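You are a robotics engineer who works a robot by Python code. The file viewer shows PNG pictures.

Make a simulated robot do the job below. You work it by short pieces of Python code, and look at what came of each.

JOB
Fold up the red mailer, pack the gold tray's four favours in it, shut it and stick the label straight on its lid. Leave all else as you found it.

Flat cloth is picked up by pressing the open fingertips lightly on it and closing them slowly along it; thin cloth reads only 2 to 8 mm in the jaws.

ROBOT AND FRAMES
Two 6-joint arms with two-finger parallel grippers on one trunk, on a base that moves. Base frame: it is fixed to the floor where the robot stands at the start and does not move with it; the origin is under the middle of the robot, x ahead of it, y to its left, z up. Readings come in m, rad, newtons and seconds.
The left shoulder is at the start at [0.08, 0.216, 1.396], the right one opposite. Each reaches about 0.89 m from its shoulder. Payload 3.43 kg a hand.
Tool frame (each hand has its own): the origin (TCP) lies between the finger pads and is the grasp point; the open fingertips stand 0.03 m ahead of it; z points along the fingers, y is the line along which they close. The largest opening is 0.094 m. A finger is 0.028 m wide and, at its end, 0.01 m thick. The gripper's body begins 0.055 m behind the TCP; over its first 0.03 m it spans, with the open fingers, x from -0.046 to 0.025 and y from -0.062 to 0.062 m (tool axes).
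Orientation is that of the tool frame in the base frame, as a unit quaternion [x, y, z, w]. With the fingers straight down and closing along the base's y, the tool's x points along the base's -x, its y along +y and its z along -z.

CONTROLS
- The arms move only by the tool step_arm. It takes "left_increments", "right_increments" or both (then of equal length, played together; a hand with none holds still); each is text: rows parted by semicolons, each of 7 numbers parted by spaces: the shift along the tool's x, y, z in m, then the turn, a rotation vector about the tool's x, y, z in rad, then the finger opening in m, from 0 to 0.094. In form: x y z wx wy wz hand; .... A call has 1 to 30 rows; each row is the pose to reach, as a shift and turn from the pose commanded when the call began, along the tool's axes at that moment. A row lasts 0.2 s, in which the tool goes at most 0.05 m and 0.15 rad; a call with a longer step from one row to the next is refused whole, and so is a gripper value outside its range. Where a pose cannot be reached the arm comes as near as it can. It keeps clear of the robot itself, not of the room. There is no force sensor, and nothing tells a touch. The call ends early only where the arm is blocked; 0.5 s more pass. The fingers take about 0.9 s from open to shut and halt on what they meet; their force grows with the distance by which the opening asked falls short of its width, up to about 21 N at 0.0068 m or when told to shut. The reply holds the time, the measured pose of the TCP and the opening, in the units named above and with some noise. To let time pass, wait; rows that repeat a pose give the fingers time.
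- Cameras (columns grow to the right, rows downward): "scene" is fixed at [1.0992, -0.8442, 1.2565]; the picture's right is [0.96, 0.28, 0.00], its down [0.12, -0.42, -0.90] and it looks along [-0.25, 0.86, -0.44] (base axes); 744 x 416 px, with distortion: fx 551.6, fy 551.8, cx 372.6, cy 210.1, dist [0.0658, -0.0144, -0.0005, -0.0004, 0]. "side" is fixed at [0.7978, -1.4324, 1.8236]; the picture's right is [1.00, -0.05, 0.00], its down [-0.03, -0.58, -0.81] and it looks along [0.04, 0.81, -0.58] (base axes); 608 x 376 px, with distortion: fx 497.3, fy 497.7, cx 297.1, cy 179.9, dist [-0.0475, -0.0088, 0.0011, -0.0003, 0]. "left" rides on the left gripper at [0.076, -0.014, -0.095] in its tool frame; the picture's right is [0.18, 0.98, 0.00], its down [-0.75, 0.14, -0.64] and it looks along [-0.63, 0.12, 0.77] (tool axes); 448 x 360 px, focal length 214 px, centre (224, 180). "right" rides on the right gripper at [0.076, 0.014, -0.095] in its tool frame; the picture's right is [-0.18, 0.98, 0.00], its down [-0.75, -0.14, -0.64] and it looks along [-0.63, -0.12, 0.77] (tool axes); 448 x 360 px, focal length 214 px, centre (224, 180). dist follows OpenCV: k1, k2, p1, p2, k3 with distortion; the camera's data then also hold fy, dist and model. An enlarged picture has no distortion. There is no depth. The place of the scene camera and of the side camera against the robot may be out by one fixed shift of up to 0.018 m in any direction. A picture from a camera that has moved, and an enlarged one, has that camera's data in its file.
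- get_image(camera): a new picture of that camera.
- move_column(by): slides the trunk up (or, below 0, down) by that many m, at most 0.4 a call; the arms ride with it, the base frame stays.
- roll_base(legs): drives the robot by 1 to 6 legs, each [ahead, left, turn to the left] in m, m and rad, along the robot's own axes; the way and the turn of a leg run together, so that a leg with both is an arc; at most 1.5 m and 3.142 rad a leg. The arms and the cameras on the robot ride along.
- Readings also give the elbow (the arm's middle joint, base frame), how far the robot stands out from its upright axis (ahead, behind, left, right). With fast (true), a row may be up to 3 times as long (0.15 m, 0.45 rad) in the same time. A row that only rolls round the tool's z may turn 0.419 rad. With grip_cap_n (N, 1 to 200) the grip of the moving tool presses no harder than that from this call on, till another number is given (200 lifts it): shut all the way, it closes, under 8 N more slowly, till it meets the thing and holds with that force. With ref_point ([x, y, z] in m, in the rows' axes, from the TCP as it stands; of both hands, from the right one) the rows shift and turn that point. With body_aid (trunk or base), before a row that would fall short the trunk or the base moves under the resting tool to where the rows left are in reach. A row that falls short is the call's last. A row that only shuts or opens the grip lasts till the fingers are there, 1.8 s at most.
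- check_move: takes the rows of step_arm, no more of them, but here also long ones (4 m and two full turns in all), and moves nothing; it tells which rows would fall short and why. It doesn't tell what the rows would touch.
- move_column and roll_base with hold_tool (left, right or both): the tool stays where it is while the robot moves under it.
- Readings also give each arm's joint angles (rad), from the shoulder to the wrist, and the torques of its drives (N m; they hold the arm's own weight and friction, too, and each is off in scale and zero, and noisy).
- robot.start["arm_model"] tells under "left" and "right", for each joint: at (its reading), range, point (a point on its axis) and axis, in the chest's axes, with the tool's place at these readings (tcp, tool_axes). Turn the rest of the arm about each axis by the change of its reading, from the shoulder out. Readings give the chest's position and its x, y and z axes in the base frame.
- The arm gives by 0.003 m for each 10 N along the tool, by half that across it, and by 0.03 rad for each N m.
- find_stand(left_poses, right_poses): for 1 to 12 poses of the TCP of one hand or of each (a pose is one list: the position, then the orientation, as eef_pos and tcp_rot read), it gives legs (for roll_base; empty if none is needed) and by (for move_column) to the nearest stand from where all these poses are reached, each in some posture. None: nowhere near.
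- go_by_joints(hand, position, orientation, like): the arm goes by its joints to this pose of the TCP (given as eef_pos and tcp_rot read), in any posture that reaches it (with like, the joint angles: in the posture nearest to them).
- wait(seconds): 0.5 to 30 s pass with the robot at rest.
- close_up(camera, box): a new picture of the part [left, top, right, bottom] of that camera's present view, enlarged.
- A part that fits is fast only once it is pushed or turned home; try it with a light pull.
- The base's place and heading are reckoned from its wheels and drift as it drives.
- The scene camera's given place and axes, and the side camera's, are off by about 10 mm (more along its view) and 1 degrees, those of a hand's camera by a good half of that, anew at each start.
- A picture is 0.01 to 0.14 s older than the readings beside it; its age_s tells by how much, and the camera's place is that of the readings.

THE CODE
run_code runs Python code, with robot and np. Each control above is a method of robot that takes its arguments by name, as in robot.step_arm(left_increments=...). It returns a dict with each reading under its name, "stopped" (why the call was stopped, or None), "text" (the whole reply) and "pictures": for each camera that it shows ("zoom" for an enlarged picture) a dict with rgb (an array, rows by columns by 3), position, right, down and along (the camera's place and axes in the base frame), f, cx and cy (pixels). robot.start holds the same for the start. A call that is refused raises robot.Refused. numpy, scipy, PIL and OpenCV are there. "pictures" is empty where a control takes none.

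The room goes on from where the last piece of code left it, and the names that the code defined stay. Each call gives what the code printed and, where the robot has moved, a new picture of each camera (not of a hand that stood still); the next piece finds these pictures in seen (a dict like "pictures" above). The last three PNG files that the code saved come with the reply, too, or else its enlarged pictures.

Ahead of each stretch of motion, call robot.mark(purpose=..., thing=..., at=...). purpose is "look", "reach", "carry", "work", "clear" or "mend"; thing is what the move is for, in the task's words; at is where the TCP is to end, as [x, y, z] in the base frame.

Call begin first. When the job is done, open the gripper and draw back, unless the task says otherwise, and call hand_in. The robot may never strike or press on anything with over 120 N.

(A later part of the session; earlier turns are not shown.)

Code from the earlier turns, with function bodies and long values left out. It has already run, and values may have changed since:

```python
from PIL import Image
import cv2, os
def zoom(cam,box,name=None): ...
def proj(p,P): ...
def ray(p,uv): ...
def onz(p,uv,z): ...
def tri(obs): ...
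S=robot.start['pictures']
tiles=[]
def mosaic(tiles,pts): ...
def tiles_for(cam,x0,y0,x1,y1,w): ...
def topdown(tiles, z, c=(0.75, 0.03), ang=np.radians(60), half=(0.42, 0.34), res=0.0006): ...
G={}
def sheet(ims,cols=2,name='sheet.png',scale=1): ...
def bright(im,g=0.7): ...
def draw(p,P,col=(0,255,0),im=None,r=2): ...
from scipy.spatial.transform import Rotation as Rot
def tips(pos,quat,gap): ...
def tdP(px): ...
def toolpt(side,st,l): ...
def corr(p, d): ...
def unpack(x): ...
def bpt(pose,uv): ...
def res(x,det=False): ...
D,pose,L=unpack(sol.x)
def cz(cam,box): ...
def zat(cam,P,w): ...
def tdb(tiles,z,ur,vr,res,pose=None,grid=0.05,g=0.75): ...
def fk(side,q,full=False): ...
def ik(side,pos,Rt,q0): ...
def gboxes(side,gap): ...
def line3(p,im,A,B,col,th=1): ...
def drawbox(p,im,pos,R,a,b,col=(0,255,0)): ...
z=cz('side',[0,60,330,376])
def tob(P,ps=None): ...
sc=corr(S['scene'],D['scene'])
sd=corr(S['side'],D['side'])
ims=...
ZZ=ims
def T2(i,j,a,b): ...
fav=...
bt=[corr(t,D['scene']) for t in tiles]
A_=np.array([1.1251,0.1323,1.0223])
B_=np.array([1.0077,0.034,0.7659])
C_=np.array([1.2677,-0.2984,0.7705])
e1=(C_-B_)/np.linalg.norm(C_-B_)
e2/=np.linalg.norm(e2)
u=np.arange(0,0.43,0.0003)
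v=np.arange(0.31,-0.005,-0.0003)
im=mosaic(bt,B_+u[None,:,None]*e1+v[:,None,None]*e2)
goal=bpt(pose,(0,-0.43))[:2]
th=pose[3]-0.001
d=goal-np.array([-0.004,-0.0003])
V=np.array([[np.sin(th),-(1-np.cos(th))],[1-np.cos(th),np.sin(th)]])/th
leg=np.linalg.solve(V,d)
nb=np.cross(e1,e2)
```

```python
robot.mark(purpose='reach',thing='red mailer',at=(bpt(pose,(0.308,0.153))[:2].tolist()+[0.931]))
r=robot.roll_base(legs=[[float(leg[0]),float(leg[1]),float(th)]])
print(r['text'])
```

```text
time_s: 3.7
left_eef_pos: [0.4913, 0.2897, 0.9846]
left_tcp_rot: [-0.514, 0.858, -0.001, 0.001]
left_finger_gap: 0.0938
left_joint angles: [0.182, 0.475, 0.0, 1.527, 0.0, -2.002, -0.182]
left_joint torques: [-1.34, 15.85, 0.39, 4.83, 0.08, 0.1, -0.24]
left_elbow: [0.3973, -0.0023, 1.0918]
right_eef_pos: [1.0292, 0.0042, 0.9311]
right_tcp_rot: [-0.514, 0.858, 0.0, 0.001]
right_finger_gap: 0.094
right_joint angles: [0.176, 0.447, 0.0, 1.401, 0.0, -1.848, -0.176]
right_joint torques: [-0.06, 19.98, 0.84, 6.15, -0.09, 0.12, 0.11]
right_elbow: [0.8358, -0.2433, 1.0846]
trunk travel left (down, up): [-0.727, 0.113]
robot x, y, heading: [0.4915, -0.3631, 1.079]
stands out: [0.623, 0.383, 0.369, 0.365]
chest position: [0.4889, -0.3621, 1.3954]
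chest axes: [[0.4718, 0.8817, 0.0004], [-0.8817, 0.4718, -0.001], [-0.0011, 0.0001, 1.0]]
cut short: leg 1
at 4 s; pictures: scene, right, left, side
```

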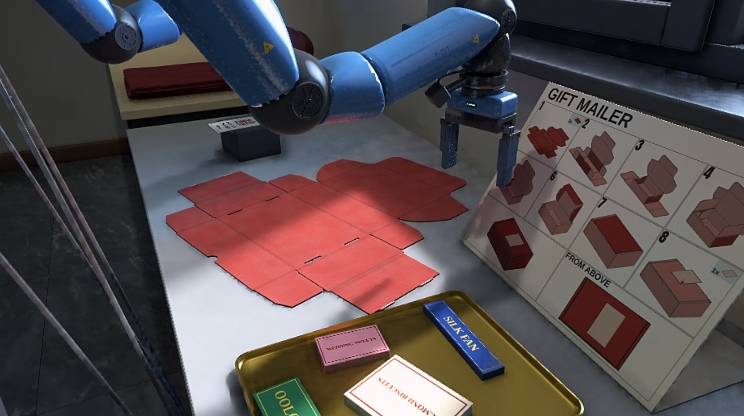

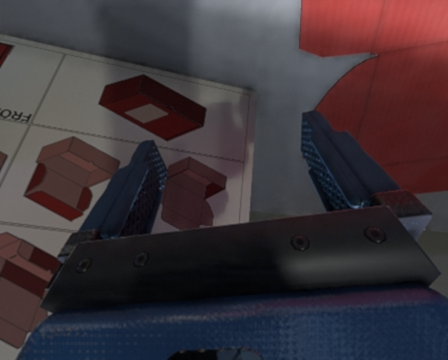

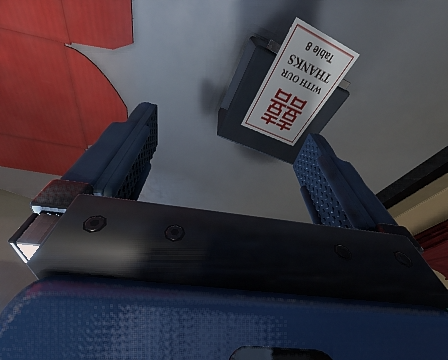

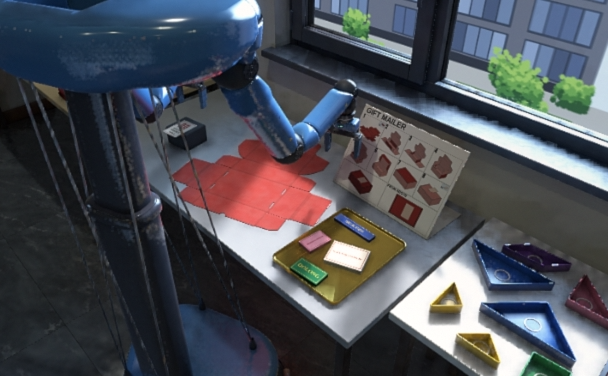

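```python
print(r['stopped'],[k for k in r.keys()])
a=cz('side',[60,130,360,376]);b=cz('scene',[0,40,400,416])
Image.fromarray(bright(a['rgb'],0.55)).resize((1216,756),Image.BICUBIC).save('a.png');Image.fromarray(bright(b['rgb'],0.55)).resize((1488,834),Image.BICUBIC).save('b.png')
```

```text
None ['stopped', 'text', 'time_s', 'left_eef_pos', 'left_tcp_rot', 'left_finger_gap', 'left_joint angles', 'left_joint torques', 'left_elbow', 'right_eef_pos', 'right_tcp_rot', 'right_finger_gap', 'right_joint angles', 'right_joint torques', 'right_elbow', 'trunk travel left (down, up)', 'robot x, y, heading', 'stands out', 'chest position', 'chest axes', 'cut short', 'pictures']
at 4 s; pictures: a.png, b.png
```

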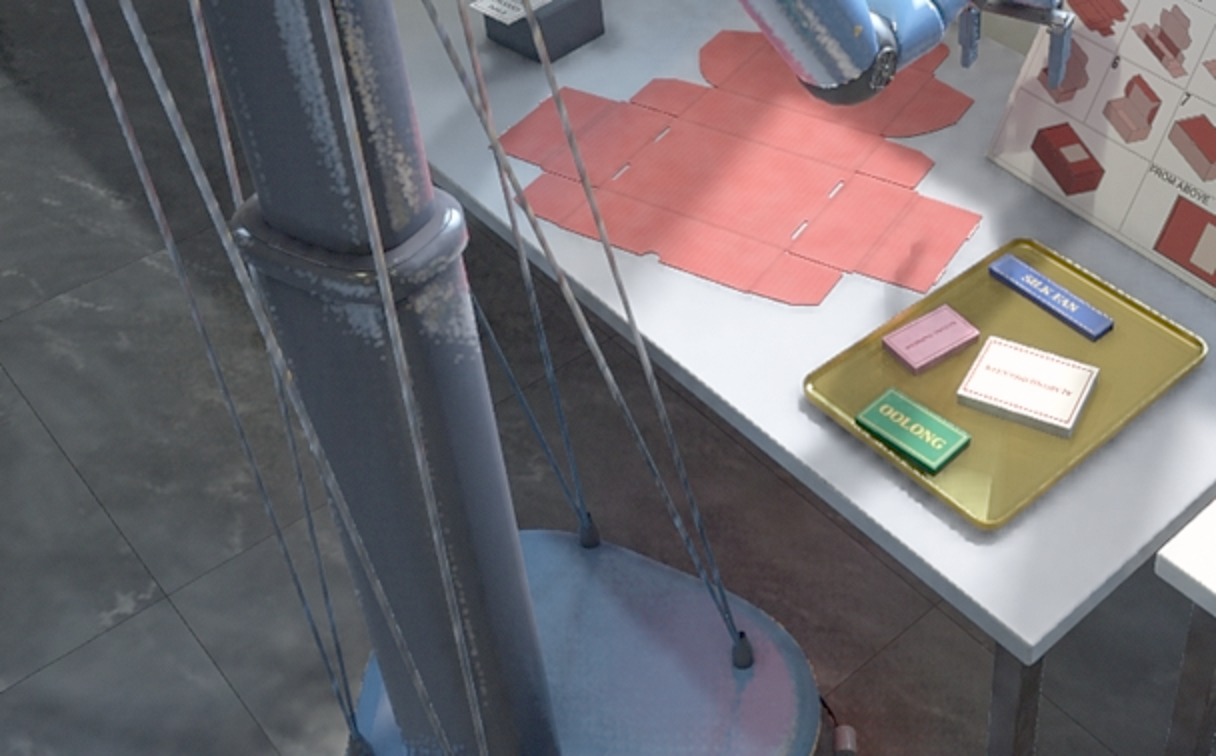

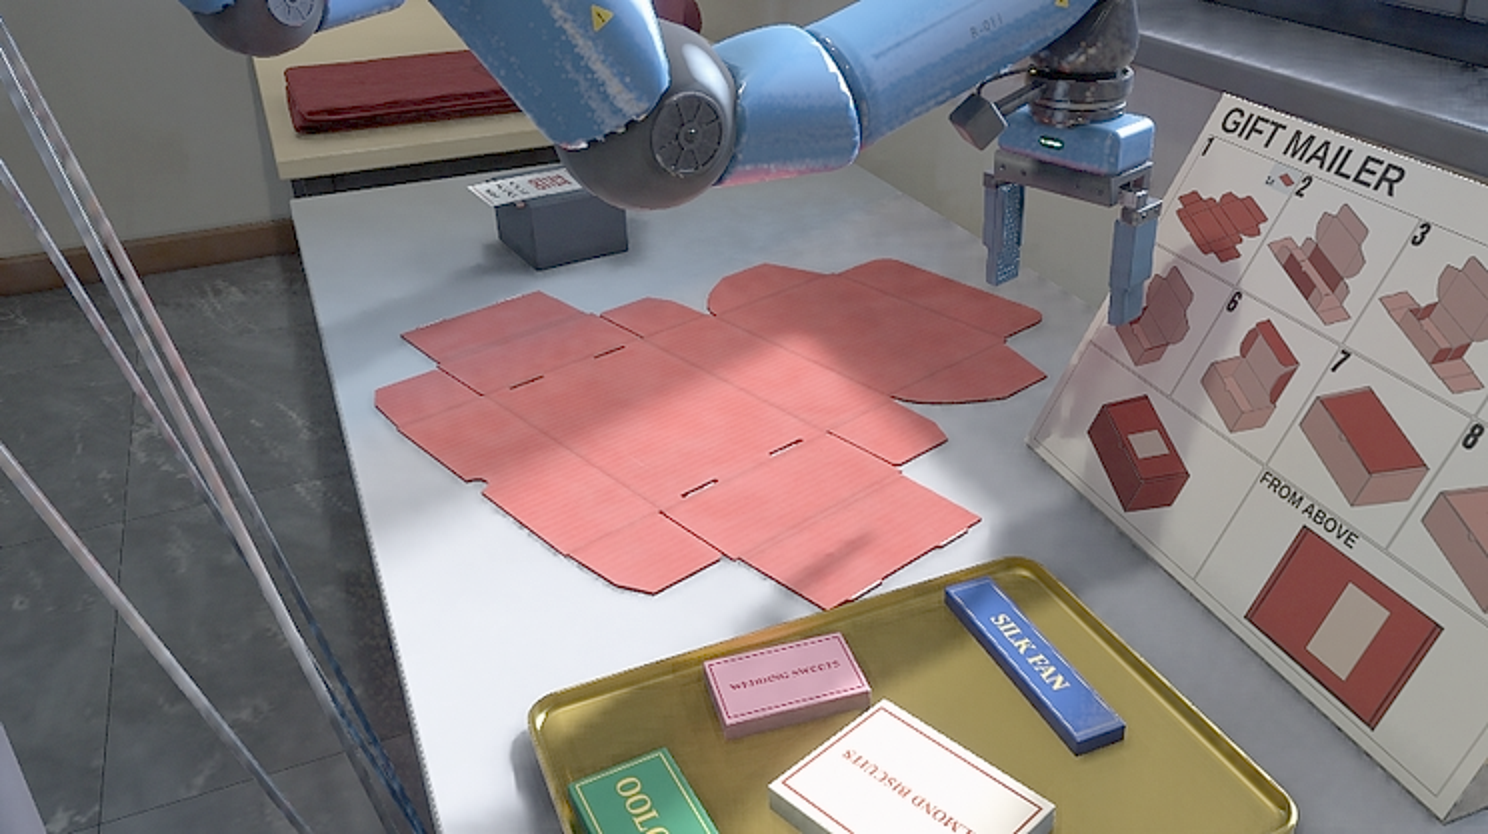

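```python
def plane(p,u1,u2):
    n=np.cross(ray(p,np.array(u1)/2)[0],ray(p,np.array(u2)/2)[0]);n/=np.linalg.norm(n);return n,n@p['position']
for la in [((738,635),(530,20)),((735,630),(432,15))]:
  for lb in [((2,27),(385,810)),((0,445),(290,825))]:
    n1,d1=plane(a,*la);n2,d2=plane(b,*lb)
    out=[]
    for zz in(0.28,0.72):
        X=np.linalg.solve(np.array([n1,n2,[0,0,1]]),[d1,d2,zz]);q=tob(X);out.append((q,round(-(q[0]*0.304+(q[1]+0.25)*0.953),3)))
    print(out)
R1=r
G['scR3']=zat('scene',R1['right_eef_pos'],150);G['sdR3']=zat('side',R1['right_eef_pos'],100);G['sdL3']=zat('side',R1['left_eef_pos'],100)
ims=[]
for k,s in(('scR3','right'),('sdR3','right'),('sdL3','left')):
    ims.append(draw(G[k],tips(R1[s+'_eef_pos'],R1[s+'_tcp_rot'],0.094),im=np.ascontiguousarray(bright(G[k]['rgb']))))
sheet(ims)
T1={'left':tiles_for('left',0,0,400,230,150),'right':tiles_for('right',200,0,448,230,150)}
T1c={k:[corr(t,D[k]) for t in v] for k,v in T1.items()}
Image.fromarray(np.hstack([tdb(T1c['left'],pose[2],(-0.3,0.0),(0.05,0.42),0.0004),tdb(T1c['right'],pose[2],(0.0,0.3),(0.05,0.42),0.0004)])).save('a.png')
```

```text
[(array([ 0.159 , -0.2675, -0.4819]), np.float64(-0.032)), (array([ 0.1292, -0.3304, -0.0419]), np.float64(0.037))]
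[(array([ 0.1704, -0.2781, -0.4819]), np.float64(-0.025)), (array([ 0.1893, -0.3864, -0.0419]), np.float64(0.072))]
[(array([ 0.1655, -0.2685, -0.4819]), np.float64(-0.033)), (array([ 0.0654, -0.3205, -0.0419]), np.float64(0.047))]
[(array([ 0.1783, -0.278 , -0.4819]), np.float64(-0.027)), (array([ 0.1547, -0.3869, -0.0419]), np.float64(0.083))]
at 4 s; pictures: sheet.png, a.png
```

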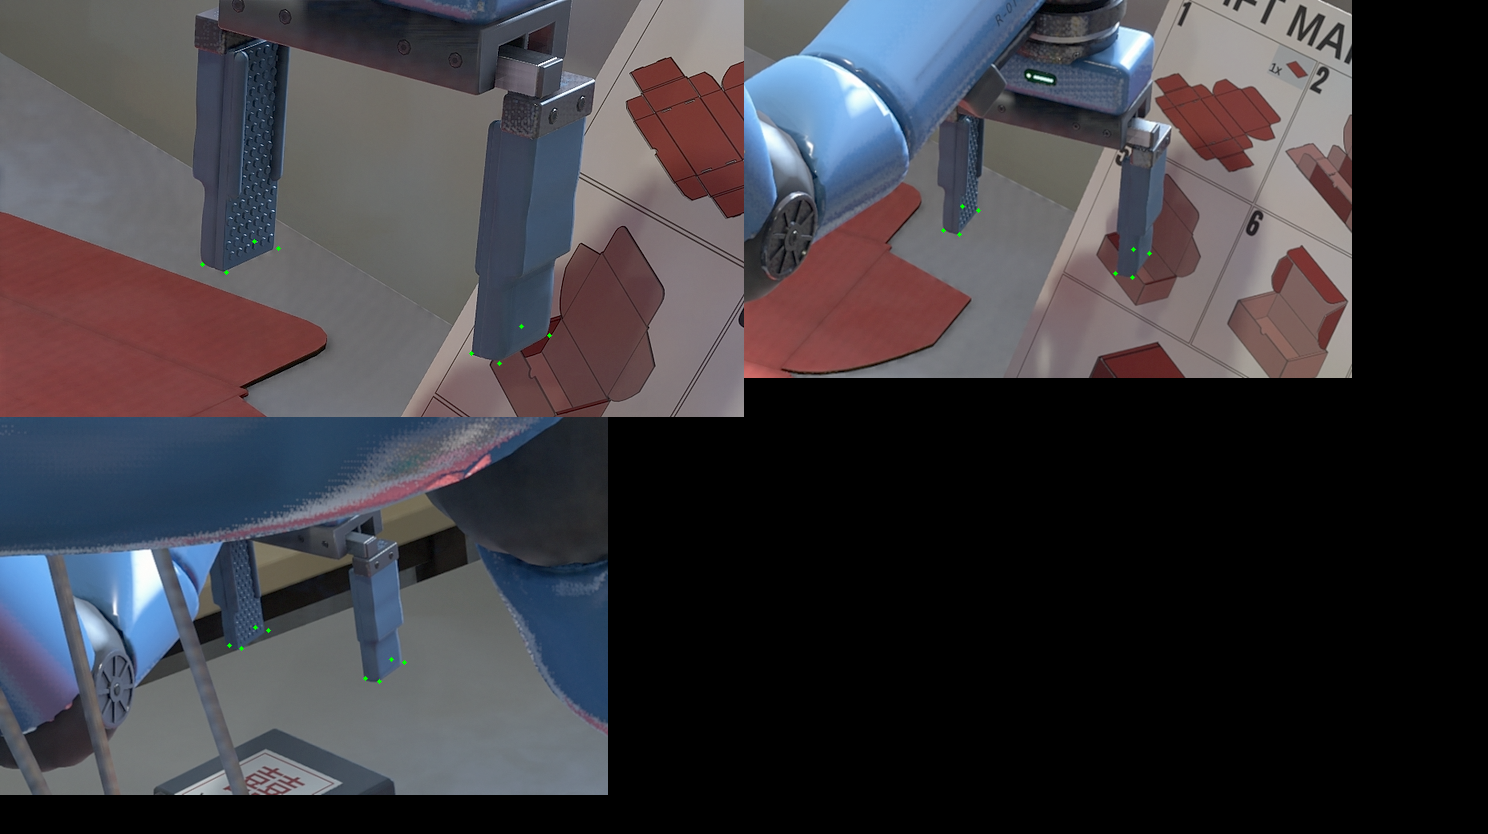

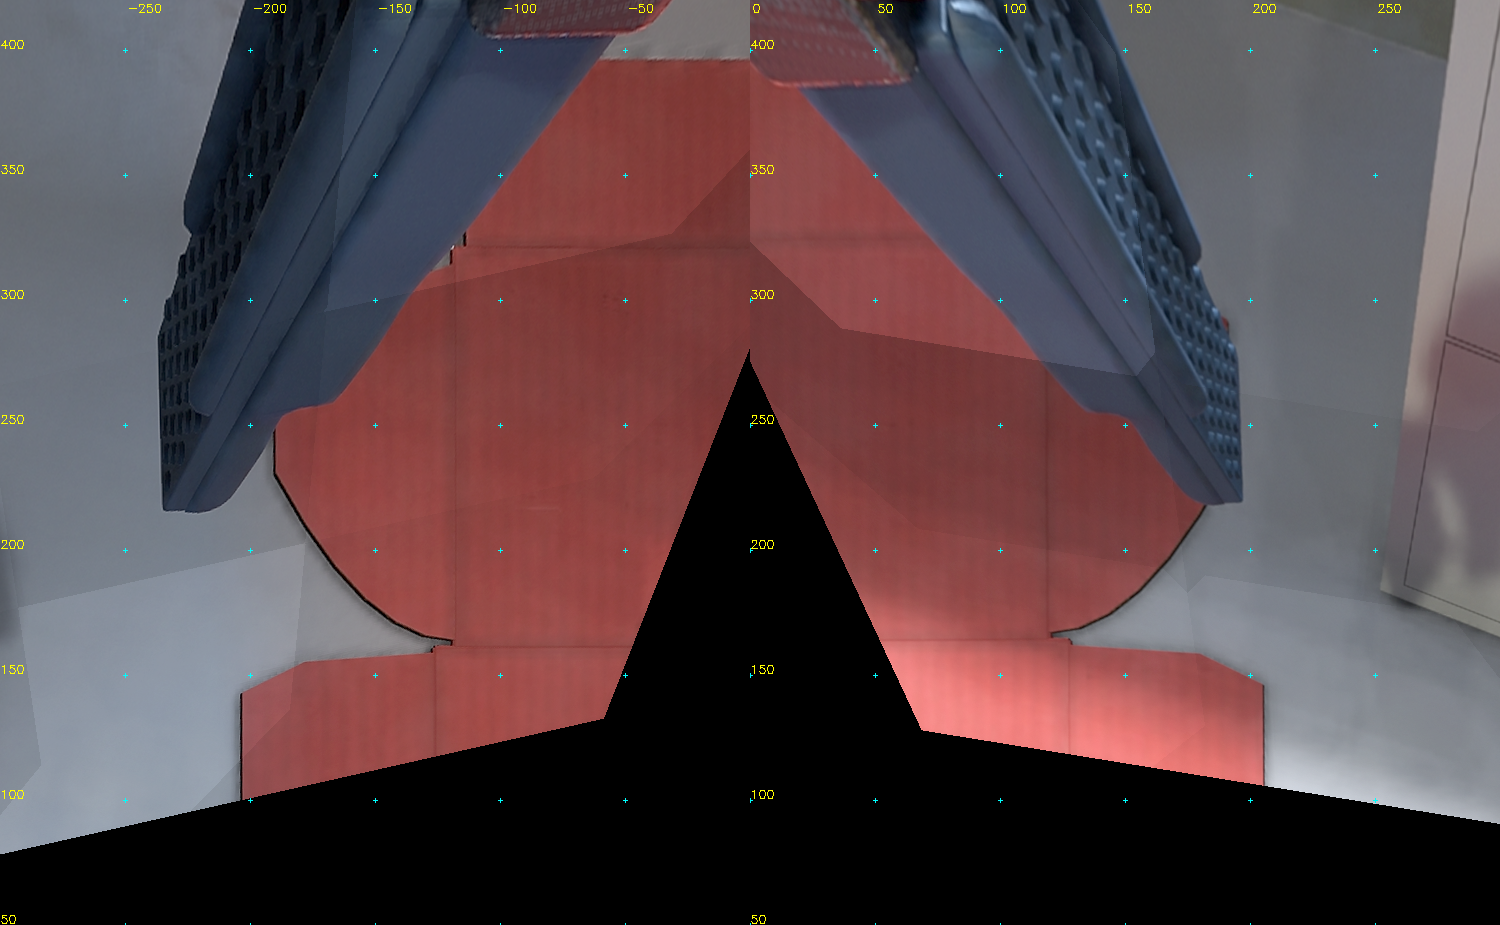

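```python
from scipy.spatial.transform import Slerp
from scipy.interpolate import PchipInterpolator
rad=np.radians
def BM(ps=None):
    ps=pose if ps is None else ps
    a=ps[3];return np.array([[np.sin(a),np.cos(a),0],[-np.cos(a),np.sin(a),0],[0,0,1]])
def W(p,ps=None):
    ps=pose if ps is None else ps
    return ps[:3]+(np.array(p,float)/1000)@BM(ps).T
def Bx(P,ps=None): return tob(P,ps)*1000
def Ru(a): return Rot.from_euler('x',a,degrees=True).as_matrix()
def Rv(a): return Rot.from_euler('y',a,degrees=True).as_matrix()
def Rw(a): return Rot.from_euler('z',a,degrees=True).as_matrix()
R0=np.array([[0,-1,0],[-1,0,0],[0,0,-1]],float).T   # down, camera toward robot, tool y = -u
# Ru(+a): fingers point forward(+v); Rv(+a): fingers point to -u
def K(p,R,gap,ref=(0,0,30)):
    "pose (base frame) with tool point ref (mm) at box point p (mm)"
    Rb=BM()@R
    return (W(p)-Rb@(np.array(ref,float)/1000),Rb,gap/1000)
LAST={'r':R1}
def meas(side,r=None):
    r=LAST['r'] if r is None else r
    return (np.array(r[side+'_eef_pos']),Rot.from_quat(r[side+'_tcp_rot']).as_matrix(),r[side+'_finger_gap'])
CMD={s:(meas(s)[0],meas(s)[1],0.094) for s in('left','right')}
def ang(Ra,Rb): return np.linalg.norm(Rot.from_matrix(Ra.T@Rb).as_rotvec())
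def path(keys,v=0.035,w=0.12,n=None,ease=True,smooth=True):
    "rows through keys (first = start), flowing"
    P=np.array([k[0] for k in keys]);g=np.array([k[2] for k in keys])
    seg=np.array([max(np.linalg.norm(a[0]-b[0])/v,ang(a[1],b[1])/w,abs(a[2]-b[2])/0.03,1e-3) for a,b in zip(keys[:-1],keys[1:])])
    t=np.r_[0,np.cumsum(seg)]
    n=int(np.ceil(t[-1]*(1.15 if ease else 1))) if n is None else n
    s=np.arange(1,n+1)/n
    if ease: s=0.6*s+0.4*(3*s*s-2*s**3)
    s=np.clip(s*t[-1],0,t[-1])
    PP=PchipInterpolator(t,P)(s) if smooth and len(keys)>2 else np.stack([np.interp(s,t,P[:,i]) for i in range(3)],1)
    RR=Slerp(t,Rot.from_matrix([k[1] for k in keys]))(s).as_matrix()
    return [(PP[i],RR[i],float(np.interp(s[i],t,g))) for i in range(n)]
def rowtext(c,rows):
    out=[]
    for p,R,g in rows:
        d=c[1].T@(p-c[0]);w=Rot.from_matrix(c[1].T@R).as_rotvec()
        out.append(' '.join('%.5f'%x for x in(*d,*w,np.clip(g,0,0.094))))
    return '; '.join(out)
def report(r=None):
    r=LAST['r'] if r is None else r
    for s in('left','right'):
        m=meas(s,r);c=CMD[s]
        print(s,'tip',Bx(m[0]+m[1]@[0,0,0.03]).round(1),'meas-cmd',(BM().T@(m[0]-c[0])*1000).round(1),'rot',np.degrees(BM().T@Rot.from_matrix(m[1]@c[1].T).as_rotvec()).round(1),'gap %.1f'%(m[2]*1000),'tq',r[s+'_joint torques'])
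    print('t',r['time_s'],'chest',r['chest position'],'stopped',r['stopped'],{k:v for k,v in r.items() if 'short' in k or 'block' in k})
def go(left=None,right=None,quiet=False,**kw):
    n=max(len(left or []),len(right or []))
    rows={s:(list(x)+[x[-1]]*(n-len(x))) for s,x in(('left',left),('right',right)) if x}
    k=int(np.ceil(n/30));m=int(np.ceil(n/k))
    for i in range(0,n,m):
        args={s+'_increments':rowtext(CMD[s],x[i:i+m]) for s,x in rows.items()}
        r=robot.step_arm(**args,**kw);LAST['r']=r
        for s,x in rows.items(): CMD[s]=x[i:i+m][-1]
        if r['stopped']:
            print('STOPPED',r['text']);break
    if not quiet: report()
    return r
def column(by,**kw):
    z0=LAST['r']['chest position'][2]
    r=robot.move_column(by=by,**kw);LAST['r']=r
    for s in CMD:
        if kw.get('hold_tool') not in(s,'both'): CMD[s]=(CMD[s][0]+[0,0,r['chest position'][2]-z0],CMD[s][1],CMD[s][2])
    return r
def chest(dz=0):
    r=LAST['r'];return np.array(r['chest position'])+[0,0,dz],np.array(r['chest axes']).T
def sim(side,rows,dz=0,q0=None,verbose=True):
    c,A=chest(dz);q=np.array(LAST['r'][side+'_joint angles'] if q0 is None else q0);out=[]
    for p,R,g in rows:
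        qn,e,m=ik(side,A.T@(p-c),A.T@R,q)
        P=[c+A@x for x in fk(side,qn,True)[2]]
        out.append(dict(q=qn,e=e,m=m,dq=np.abs(qn-q).max(),elbow=Bx(P[3]),wrist=Bx(P[5]),sh=Bx(P[1]),pose=(p,R,g)));q=qn
    if verbose: print(side,len(rows),'rows maxerr %.4f minmargin %.2f maxdq %.2f'%(max(o['e'] for o in out),min(o['m'] for o in out),max(o['dq'] for o in out)),'lowest elbow',min((o['elbow'] for o in out),key=lambda e:e[2]).round(0),'q end',q.round(2))
    return out
def mark(purpose,thing,k): robot.mark(purpose=purpose,thing=thing,at=[round(float(x),4) for x in k[0]])
c,A=chest();p_,R_=fk('left',R1['left_joint angles']);print(c+A@p_-meas('left')[0],ang(A@R_,meas('left')[1]))
# offline: flap pinch and back wall raise with the left hand
def lidpose(beta,gam,phi,depth=45,s=95,gap=0):
    # beta wall angle, gam lid angle (absolute), phi flap angle; TCP on flap 'depth' from its hinge, s along the lid
    h=np.array([0,82.1,0])+Ru(beta)@[0,80.5,0]
    F=Ru(gam)@Rv(phi)
    p=h+Ru(gam)@[-117.2,s,0]+F@[-depth,0,-1.5]
    return K(p,F@Rv(-90)@R0,gap,(0,0,0))
for dz in(-0.12,-0.15,-0.18):
    print(dz)
    kl=[K((-194,258,20),Rv(-2.5)@R0,94,(0,47,30)),K((-194,258,-3),Rv(-2.5)@R0,94,(0,47,30)),K((-160,258,55),Rv(-15)@R0,94,(0,47,30)),lidpose(0,0,45,55)]+[lidpose(b,b,max(0,45-b*0.6),55) for b in(20,40,60,80,100,115)]
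    o=sim('left',path(kl),dz)
    o=sim('right',[K((25,10,0),Ru(35)@R0,94)],dz)
```

```text
[-0.0014 -0.001  -0.0002] 0.0018390211696566717
-0.12
left 30 rows maxerr 0.0047 minmargin 0.02 maxdq 0.88 lowest elbow [-248. -283.  156.] q end [ 0.39  0.09  0.    1.61  1.63 -1.98 -1.87]
right 1 rows maxerr 0.0000 minmargin 0.54 maxdq 0.90 lowest elbow [ 236. -361.  152.] q end [-0.7  -0.21  0.    2.02 -0.4  -1.35  0.72]
-0.15
left 30 rows maxerr 0.0000 minmargin 0.03 maxdq 0.74 lowest elbow [-249. -281.  126.] q end [ 0.39  0.09  0.    1.7   1.67 -1.98 -1.77]
right 1 rows maxerr 0.0000 minmargin 0.46 maxdq 0.88 lowest elbow [ 233. -357.  121.] q end [-0.7  -0.19  0.    2.1  -0.39 -1.44  0.69]
-0.18
left 30 rows maxerr 0.0000 minmargin 0.04 maxdq 0.63 lowest elbow [-250. -277.   97.] q end [ 0.39  0.11  0.    1.78  1.71 -1.97 -1.67]
right 1 rows maxerr 0.0000 minmargin 0.39 maxdq 0.88 lowest elbow [ 227. -351.   90.] q end [-0.7  -0.17  0.    2.18 -0.39 -1.53  0.65]
at 4 s; pictures: none, as the robot has not moved
```

```python
kL=K((-197,258,25+150),Rv(-2.5)@R0,94,(0,47,30));kR=K((25,10,25+150),Ru(35)@R0,94)
pl=path([CMD['left'],kL],v=0.04);pr=path([CMD['right'],kR],v=0.04);n=max(len(pl),len(pr))
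pl=path([CMD['left'],kL],n=n);pr=path([CMD['right'],kR],n=n)
sim('left',pl);sim('right',pr)
c=robot.check_move(left_increments=rowtext(CMD['left'],pl),right_increments=rowtext(CMD['right'],pr));print(c['text'])
```

```text
left 10 rows maxerr 0.0000 minmargin 0.02 maxdq 0.08 lowest elbow [-258. -145.  332.] q end [-0.13  0.81  0.    0.89  0.04 -1.69  0.1 ]
right 10 rows maxerr 0.0000 minmargin 0.16 maxdq 0.13 lowest elbow [ 209. -328.  270.] q end [-0.7  -0.17  0.    2.17 -0.39 -1.52  0.65]
every row is in reach
at 4 s; pictures: scene, side
```

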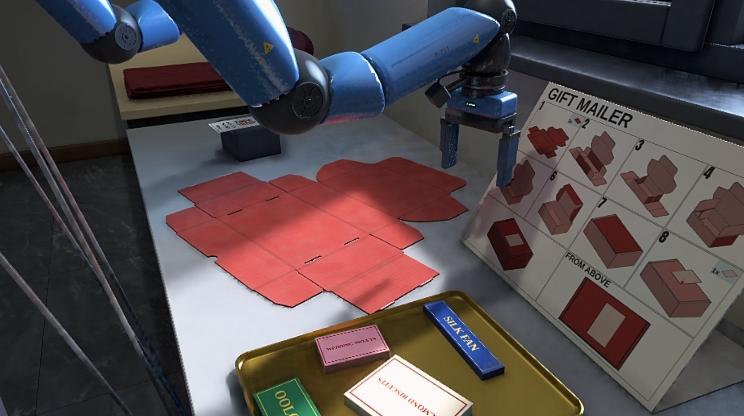

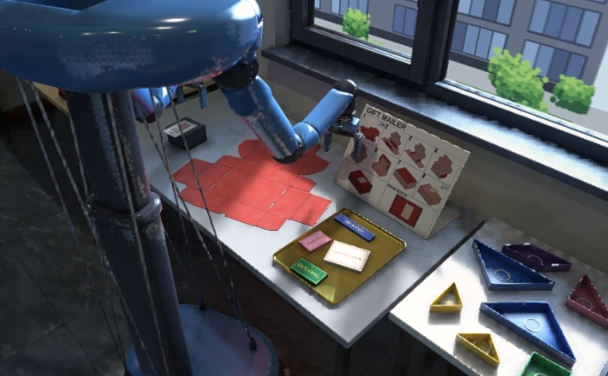

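```python
mark('reach','red mailer',K((-197,258,25),Rv(-2.5)@R0,94,(0,47,30)))
go(pl,pr)
T2_={'left':tiles_for('left',0,0,448,230,170),'right':tiles_for('right',0,0,448,230,170)};R2=LAST['r']
column(-0.15);report()
T3_={'left':tiles_for('left',0,0,448,230,170),'right':tiles_for('right',0,0,448,230,170)};R3=LAST['r']
```

```text
left tip [-149.8  256.9  175.4] meas-cmd [ 0.2 -0.9 -1.7] rot [-0.4 -0.   0.1] gap 93.8 tq [-0.87, 20.41, 0.3, 5.44, 0.16, 0.07, -0.26]
right tip [ 25.1  10.4 175.9] meas-cmd [0.2 0.4 0.9] rot [ 0.2  0.1 -0. ] gap 94.0 tq [-0.19, 7.27, 0.93, 6.27, -0.36, 0.55, 0.04]
t 6.3 chest [0.4906, -0.3613, 1.3955] stopped None {}
left tip [-149.7  257.2   25.6] meas-cmd [ 0.4 -0.8 -1. ] rot [-0.   0.1  0.2] gap 93.8 tq [-1.44, 20.63, 0.35, 4.99, 0.11, 0.16, -0.25]
right tip [24.6  9.8 26.3] meas-cmd [-0.4 -0.3  1.8] rot [ 0.2  0.1 -0. ] gap 94.0 tq [-0.06, 6.05, 0.8, 5.94, -0.5, 0.7, 0.15]
t 8.6 chest [0.4907, -0.3632, 1.245] stopped None {}
at 9 s; pictures: scene, right, left, side, 158_zoom.png, 159_zoom.png, 160_zoom.png
```

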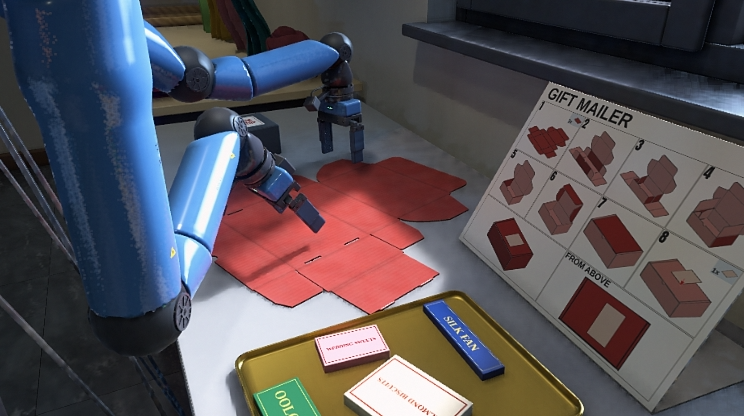

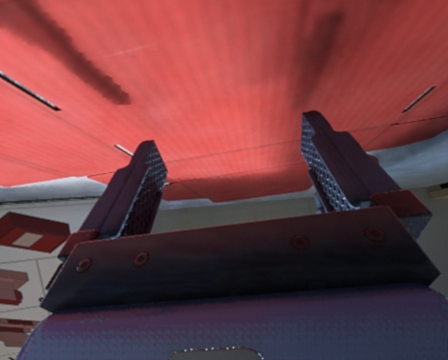

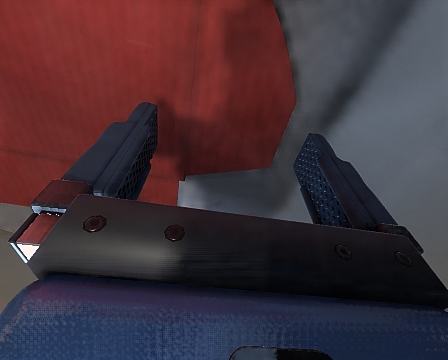

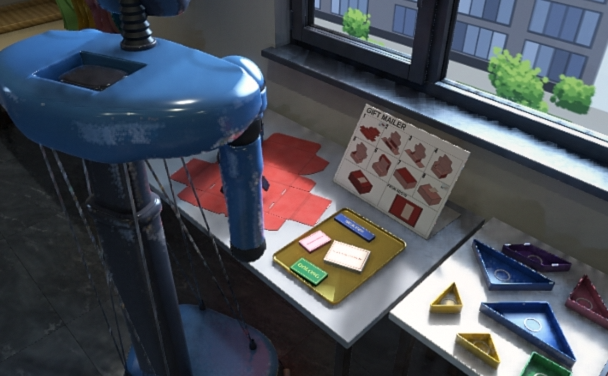

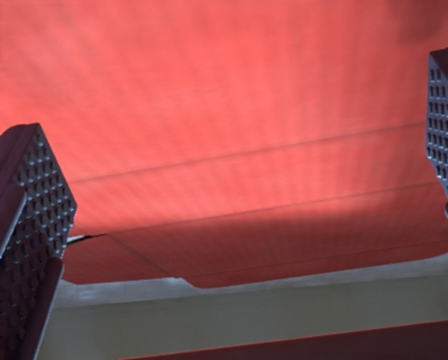

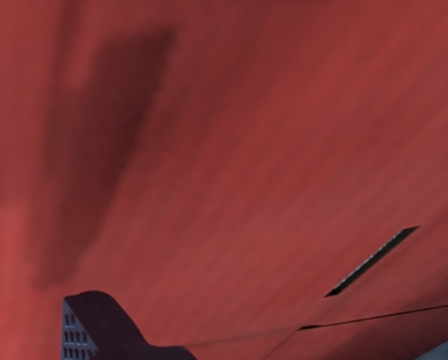

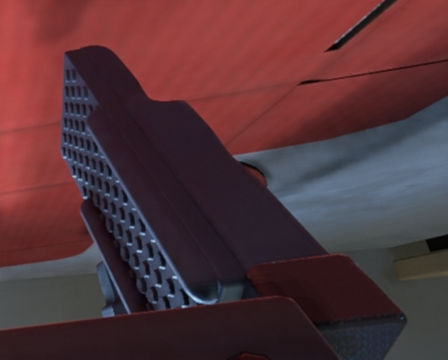

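```python
T2c={k:[corr(t,D[k]) for t in v] for k,v in T2_.items()};T3c={k:[corr(t,D[k]) for t in v] for k,v in T3_.items()}
ST=dict(F=0,B=0,lid=0,tuck=0,dL=0,dR=0,eFL=0,eFR=0,eBL=0,eBR=0,sL=0,sR=0,pL=0,pR=0,iL=0,iR=0)
def panels(st=None,**kw):
    "name -> (R,t,poly): box-frame point = R@flat+t (mm); hinges in mid-board"
    st=dict(ST if st is None else st);st.update(kw);out={}
    def hinge(par,p,Rm):
        R,t=par;p=np.array([p[0],p[1],-1.5]);return R@Rm,R@(p-Rm@p)+t
    I=(np.eye(3),np.zeros(3))
    def add(n,T,poly,s=1,sv=1): out[n]=(T[0],T[1],np.array([[s*x,sv*y,0] for x,y in poly],float))
    add('base',I,[(-125.7,-82.1),(125.7,-82.1),(125.7,82.1),(-125.7,82.1)])
    F=hinge(I,(0,-82.1),Ru(-st['F']));Bk=hinge(I,(0,82.1),Ru(st['B']))
    add('F',F,[(-125.7,-82.1),(125.7,-82.1),(125.7,-162.8),(12,-162.8),(8,-155),(0,-152.5),(-8,-155),(-12,-162.8),(-125.7,-162.8)])
    add('B',Bk,[(-125.7,82.1),(125.7,82.1),(125.7,162.6),(-125.7,162.6)])
    Ld=hinge(Bk,(0,162.6),Ru(st['lid']));add('lid',Ld,[(-117.2,162.6),(117.2,162.6),(117.2,321.9),(-117.2,321.9)])
    add('tuck',hinge(Ld,(0,321.9),Ru(st['tuck'])),[(-112.5,321.9),(112.5,321.9),(112.5,377),(107,390),(94,395.6),(-94,395.6),(-107,390),(-112.5,377)])
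    ear=[(125.7,85),(199,85),(202.2,88),(202.2,144.8),(177.4,157),(125.7,160)]
    for s,n in((1,'R'),(-1,'L')):
        add('d'+n,hinge(Ld,(s*117.2,0),Rv(-s*st['d'+n])),[(117.2,165.5),(129,167),(141,172),(153,181),(165,194),(177,211),(188.6,232.2),(188.6,289.4),(117.2,315)],s)
        add('eF'+n,hinge(F,(s*125.7,0),Rv(-s*st['eF'+n])),ear,s,-1)
        add('eB'+n,hinge(Bk,(s*125.7,0),Rv(-s*st['eB'+n])),ear,s,1)
        O=hinge(I,(s*128,0),Rv(-s*st['s'+n]));add('s'+n,O,[(128,-83),(210,-83),(210,83),(128,83)],s)
        Sp=hinge(O,(s*210,0),Rv(-s*st['p'+n]));add('p'+n,Sp,[(210,-78.5),(216.3,-78.5),(216.3,78.5),(210,78.5)],s)
        add('i'+n,hinge(Sp,(s*216.3,0),Rv(-s*st['i'+n])),[(216.3,-78.5),(295,-76),(295,-60),(298.5,-57),(298.5,-29),(295,-26),(295,26),(298.5,29),(298.5,57),(295,60),(295,76),(216.3,78.5)],s)
    return out
def PP(name,flat,st=None,**kw):
    R,t,_=panels(st,**kw)[name];return np.array(flat,float)@R.T+t
def overlay(p,st=None,ps=None,names=None,g=0.75,scale=1,**kw):
    im=bright(p['rgb'],g)
    if scale!=1:
        im=cv2.resize(im,None,fx=scale,fy=scale,interpolation=cv2.INTER_CUBIC);p=dict(p)
        for k in('f','fy'):
            if k in p:p[k]=p[k]*scale
        p['cx']=(p['cx']+.5)*scale-.5;p['cy']=(p['cy']+.5)*scale-.5
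    im=np.ascontiguousarray(im)
    for n,(R,t,poly) in panels(st,**kw).items():
        if names and n not in names: continue
        P=W(poly@R.T+t,ps)
        for i in range(len(P)): line3(p,im,P[i],P[(i+1)%len(P)],(0,255,0))
    return im
def pic(cam): return corr(robot.get_image(camera=cam)['pictures'][cam],D[cam])
ims=[tdb(T2c['left'],pose[2],(-0.22,0.02),(0.14,0.34),0.00033,grid=0.02),tdb(T3c['left'],pose[2],(-0.22,0.02),(0.14,0.34),0.00033,grid=0.02),
 tdb(T2c['right'],pose[2],(-0.18,0.18),(-0.1,0.2),0.0005,grid=0.02),tdb(T3c['right'],pose[2],(-0.18,0.18),(-0.1,0.2),0.0005,grid=0.02)]
sheet(ims)
p=zat('scene',W((-150,258,20)),130)
Image.fromarray(draw(p,tips(LAST['r']['left_eef_pos'],LAST['r']['left_tcp_rot'],0.094),im=overlay(p))).save('a.png')
```

```text
at 9 s; pictures: sheet.png, a.png
```

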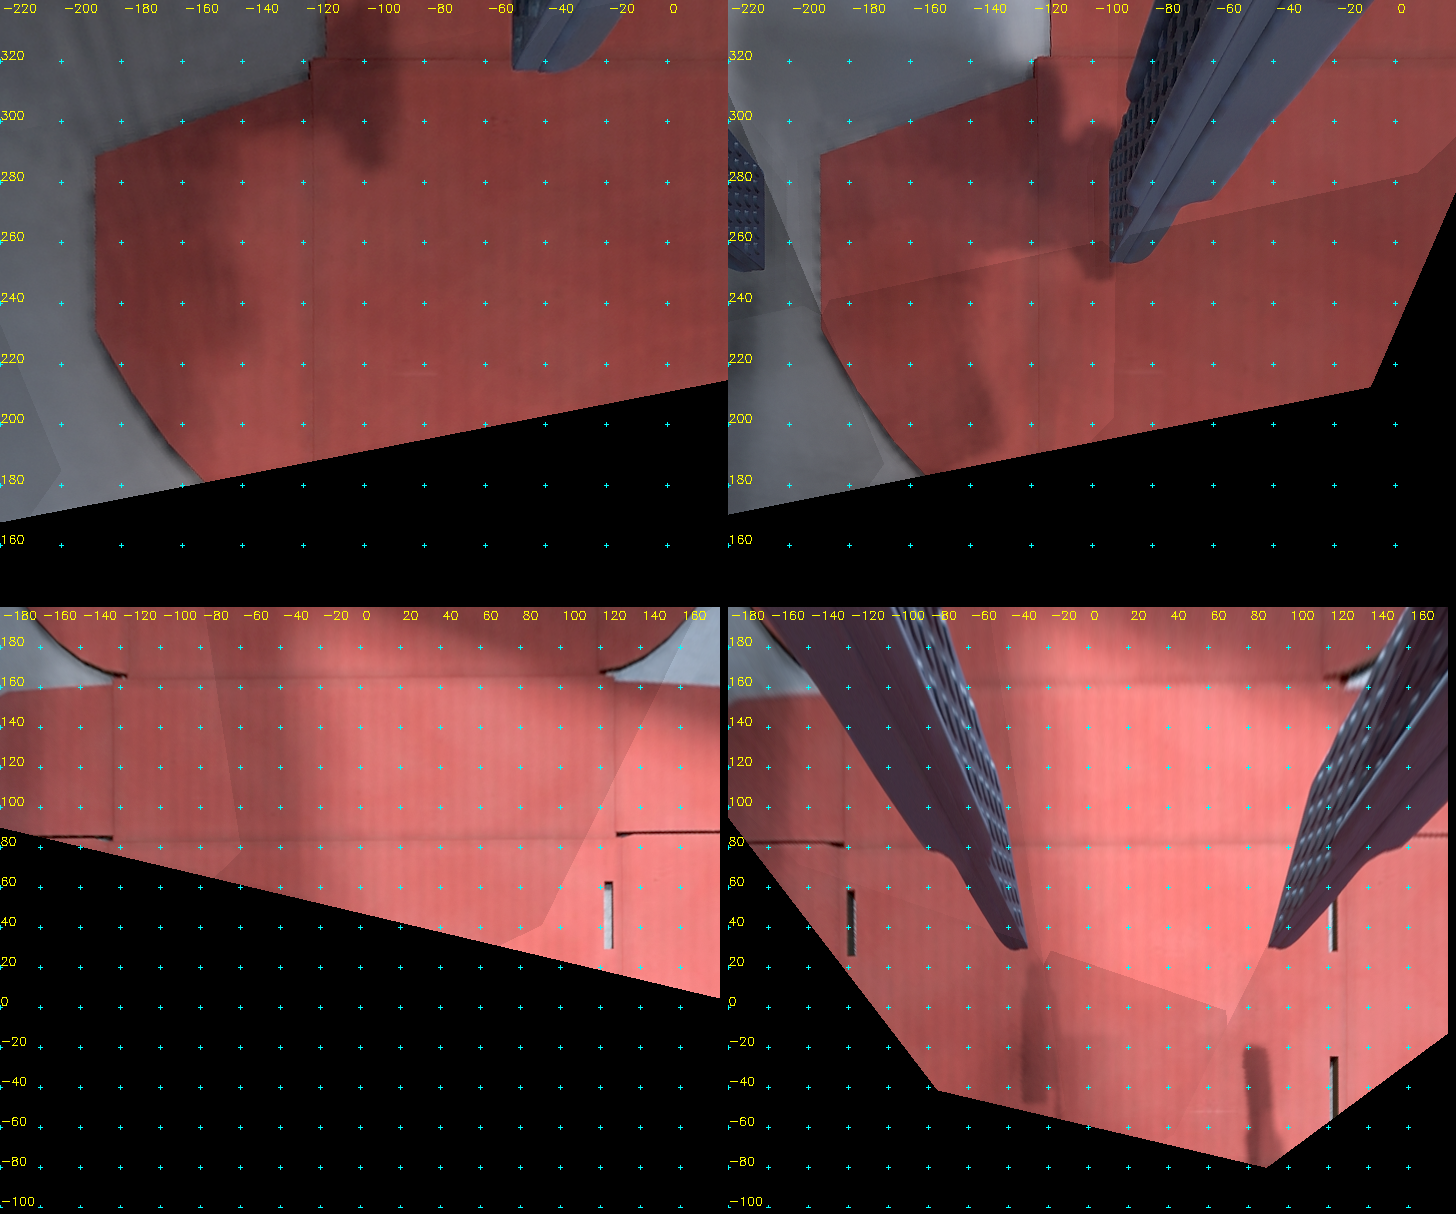

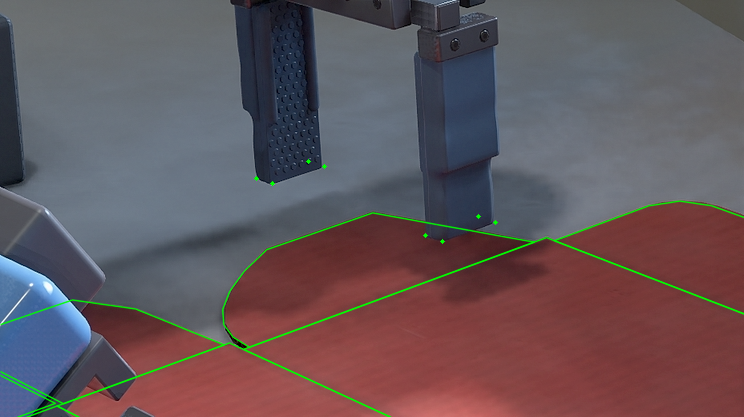

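```python
def avg(side,n=8):
    "mean hand-camera place from still pictures -> TCP estimate"
    P=[robot.get_image(camera=side)['pictures'][side] for _ in range(n)]
    pos=np.array([p['position'] for p in P]);M=np.mean([np.stack([p['right'],p['down'],p['along']],1) for p in P],0)
    return pos.mean(0),pos.std(0),M
print(robot.get_image(camera='left').keys())
for s in('left','right'):
    a_=avg(s,6);print(s,a_[0],a_[1], CMD[s][1].T@(a_[0]-CMD[s][0]))
kL=K((-195,258,-3.5),Rv(-2.7)@R0,94,(0,47,30));kR=K((25,10,0.5),Ru(35)@R0,94)
mark('reach','red mailer',kL)
go(path([CMD['left'],kL],n=4),path([CMD['right'],kR],n=4))
for s in('left','right'):
    a_=avg(s,6);print(s,a_[0],a_[1], CMD[s][1].T@(a_[0]-CMD[s][0]))
Image.fromarray(bright(zat('scene',W((-150,258,20)),120)['rgb'])).save('a.png')
Image.fromarray(bright(zat('left',W((-185,258,0)),110)['rgb'])).save('b.png')
```

```text
dict_keys(['stopped', 'text', 'taken', 'pictures'])
left [0.6703 0.2272 0.9126] [0. 0. 0.] [ 0.0759 -0.0168 -0.0936]
right [ 0.6482 -0.1125  0.8467] [0. 0. 0.] [ 0.0747  0.0136 -0.096 ]
left tip [-147.4  257.1    1.3] meas-cmd [ 0.7 -0.9  2.6] rot [-0.1  0.2  0.3] gap 93.7 tq [-1.57, 18.93, 0.24, 4.5, 0.07, -0.12, -0.22]
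right tip [25.7 10.5  8.9] meas-cmd [0.8 0.3 8.3] rot [0.6 0.1 0.2] gap 93.9 tq [-0.43, -0.72, 1.02, 2.44, 0.8, -0.7, 0.26]
t 9.7 chest [0.4891, -0.3629, 1.2461] stopped None {}
left [0.6713 0.2252 0.8873] [0. 0. 0.] [ 0.0772 -0.0173 -0.0961]
right [ 0.6482 -0.1146  0.8283] [0. 0. 0.] [ 0.073   0.0125 -0.1016]
at 10 s; pictures: scene, right, left, side, a.png, b.png
```

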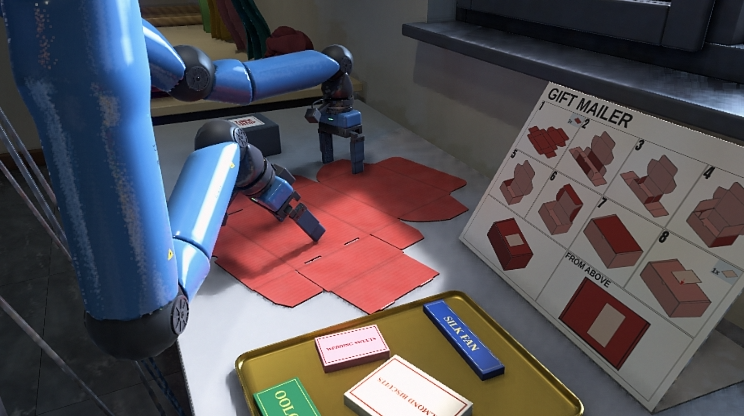

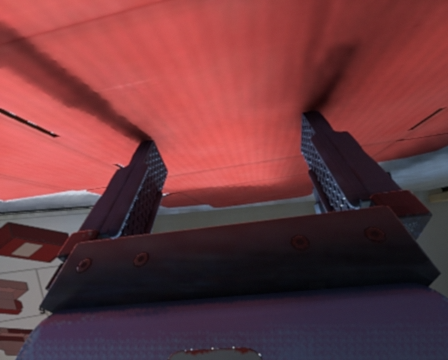

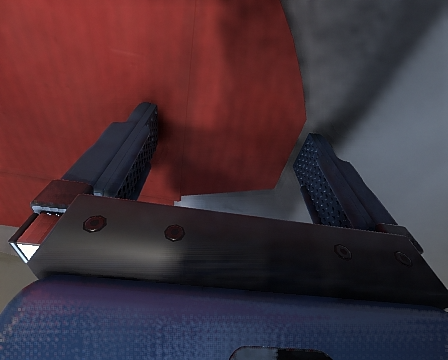

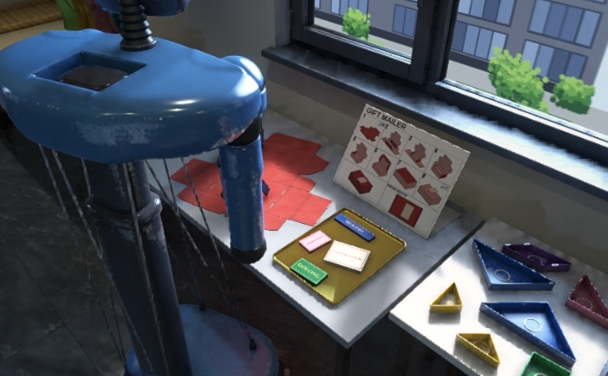

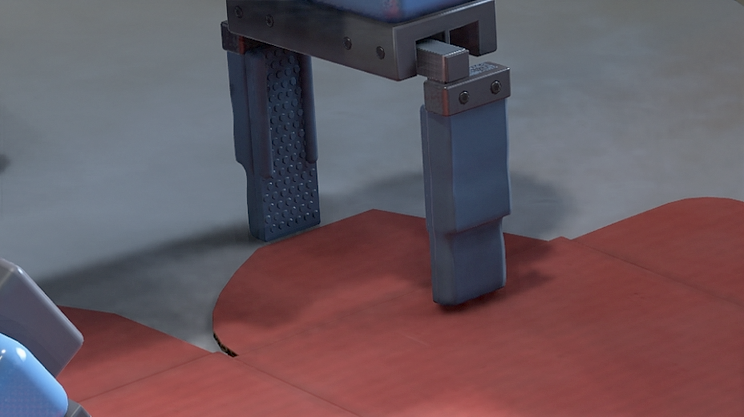

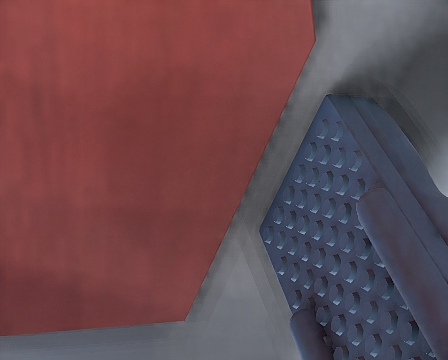

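```python
Rl=Rv(-2.7)@R0
k1=K((-190.0,258,-0.9),Rl,94,(0,47,30))
mark('work','red mailer',K((-186,258,22),Rl,94,(0,47,30)))
go(path([CMD['left'],k1],n=2),quiet=True)
go([(k1[0],k1[1],0.0)],grip_cap_n=3)
Image.fromarray(bright(zat('left',W((-185,258,0)),110)['rgb'])).save('b.png')
```

```text
left tip [-143.3  257.7    0.6] meas-cmd [-0.  -0.2 -0.7] rot [-0.1  0.4 -0.1] gap 86.3 tq [-3.64, 21.01, 0.16, 5.01, 1.01, -0.13, -0.24]
right tip [26.4 10.2  8.8] meas-cmd [ 1.3 -0.   8.2] rot [ 0.6 -0.  -0.3] gap 93.9 tq [-0.53, 1.04, 0.88, 2.39, 1.03, -0.21, 0.09]
t 15.6 chest [0.4896, -0.3617, 1.246] stopped None {}
at 16 s; pictures: scene, left, side, b.png
```

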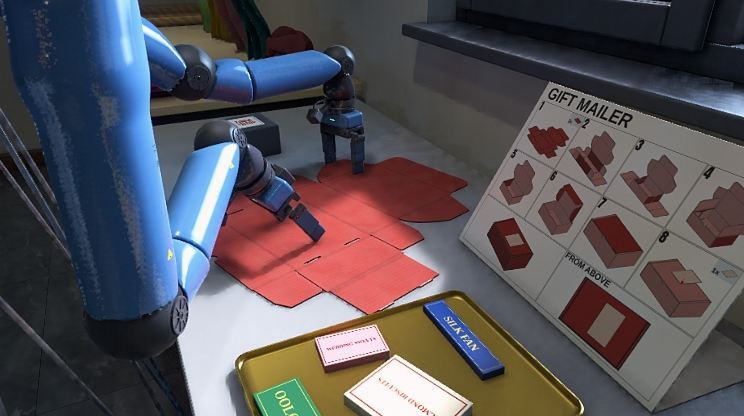

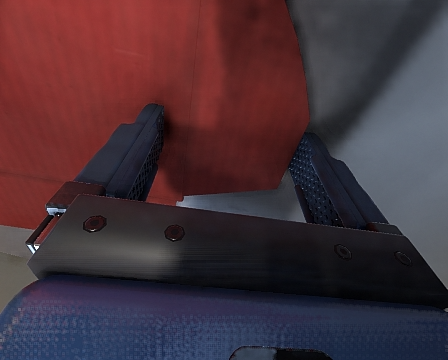

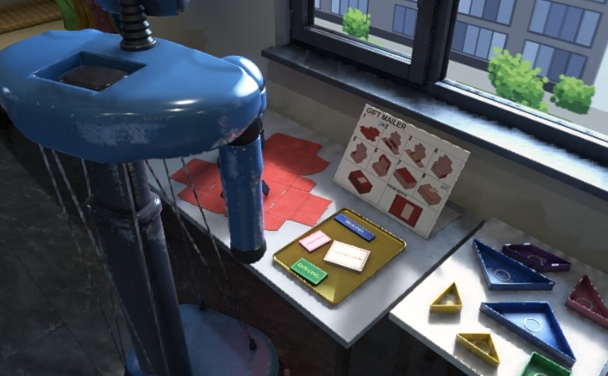

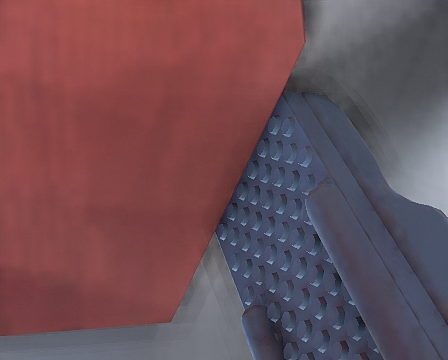

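```python
def flapK(al,th,u0=-114.8,Lf=71.6,v=258,half=43.1,w0=-0.9):
    return K((u0-Lf*np.cos(rad(al)),v,w0+Lf*np.sin(rad(al))),Rv(-th)@R0,0,(0,half,30))
keys=[CMD['left']]+[flapK(a_,2.7+a_*0.35) for a_ in(6,12,18,24)]
go(path(keys,n=5))
Image.fromarray(bright(zat('scene',W((-150,258,30)),130)['rgb'])).save('a.png')
Image.fromarray(bright(zat('left',W((-180,258,28)),130)['rgb'])).save('b.png')
```

```text
left tip [-138.   257.4   34.9] meas-cmd [-0.1 -0.6 -1.6] rot [-0.1  0.   0.2] gap 73.1 tq [-0.84, 21.4, 0.22, 5.1, 0.27, 0.2, -0.28]
right tip [26.5 10.3  8.9] meas-cmd [1.4 0.  8.2] rot [ 0.8  0.  -0.4] gap 93.9 tq [-0.6, 0.84, 0.83, 2.75, 0.94, -0.29, 0.05]
t 20.3 chest [0.4899, -0.362, 1.246] stopped None {}
at 22 s; pictures: scene, left, side, a.png, b.png
```

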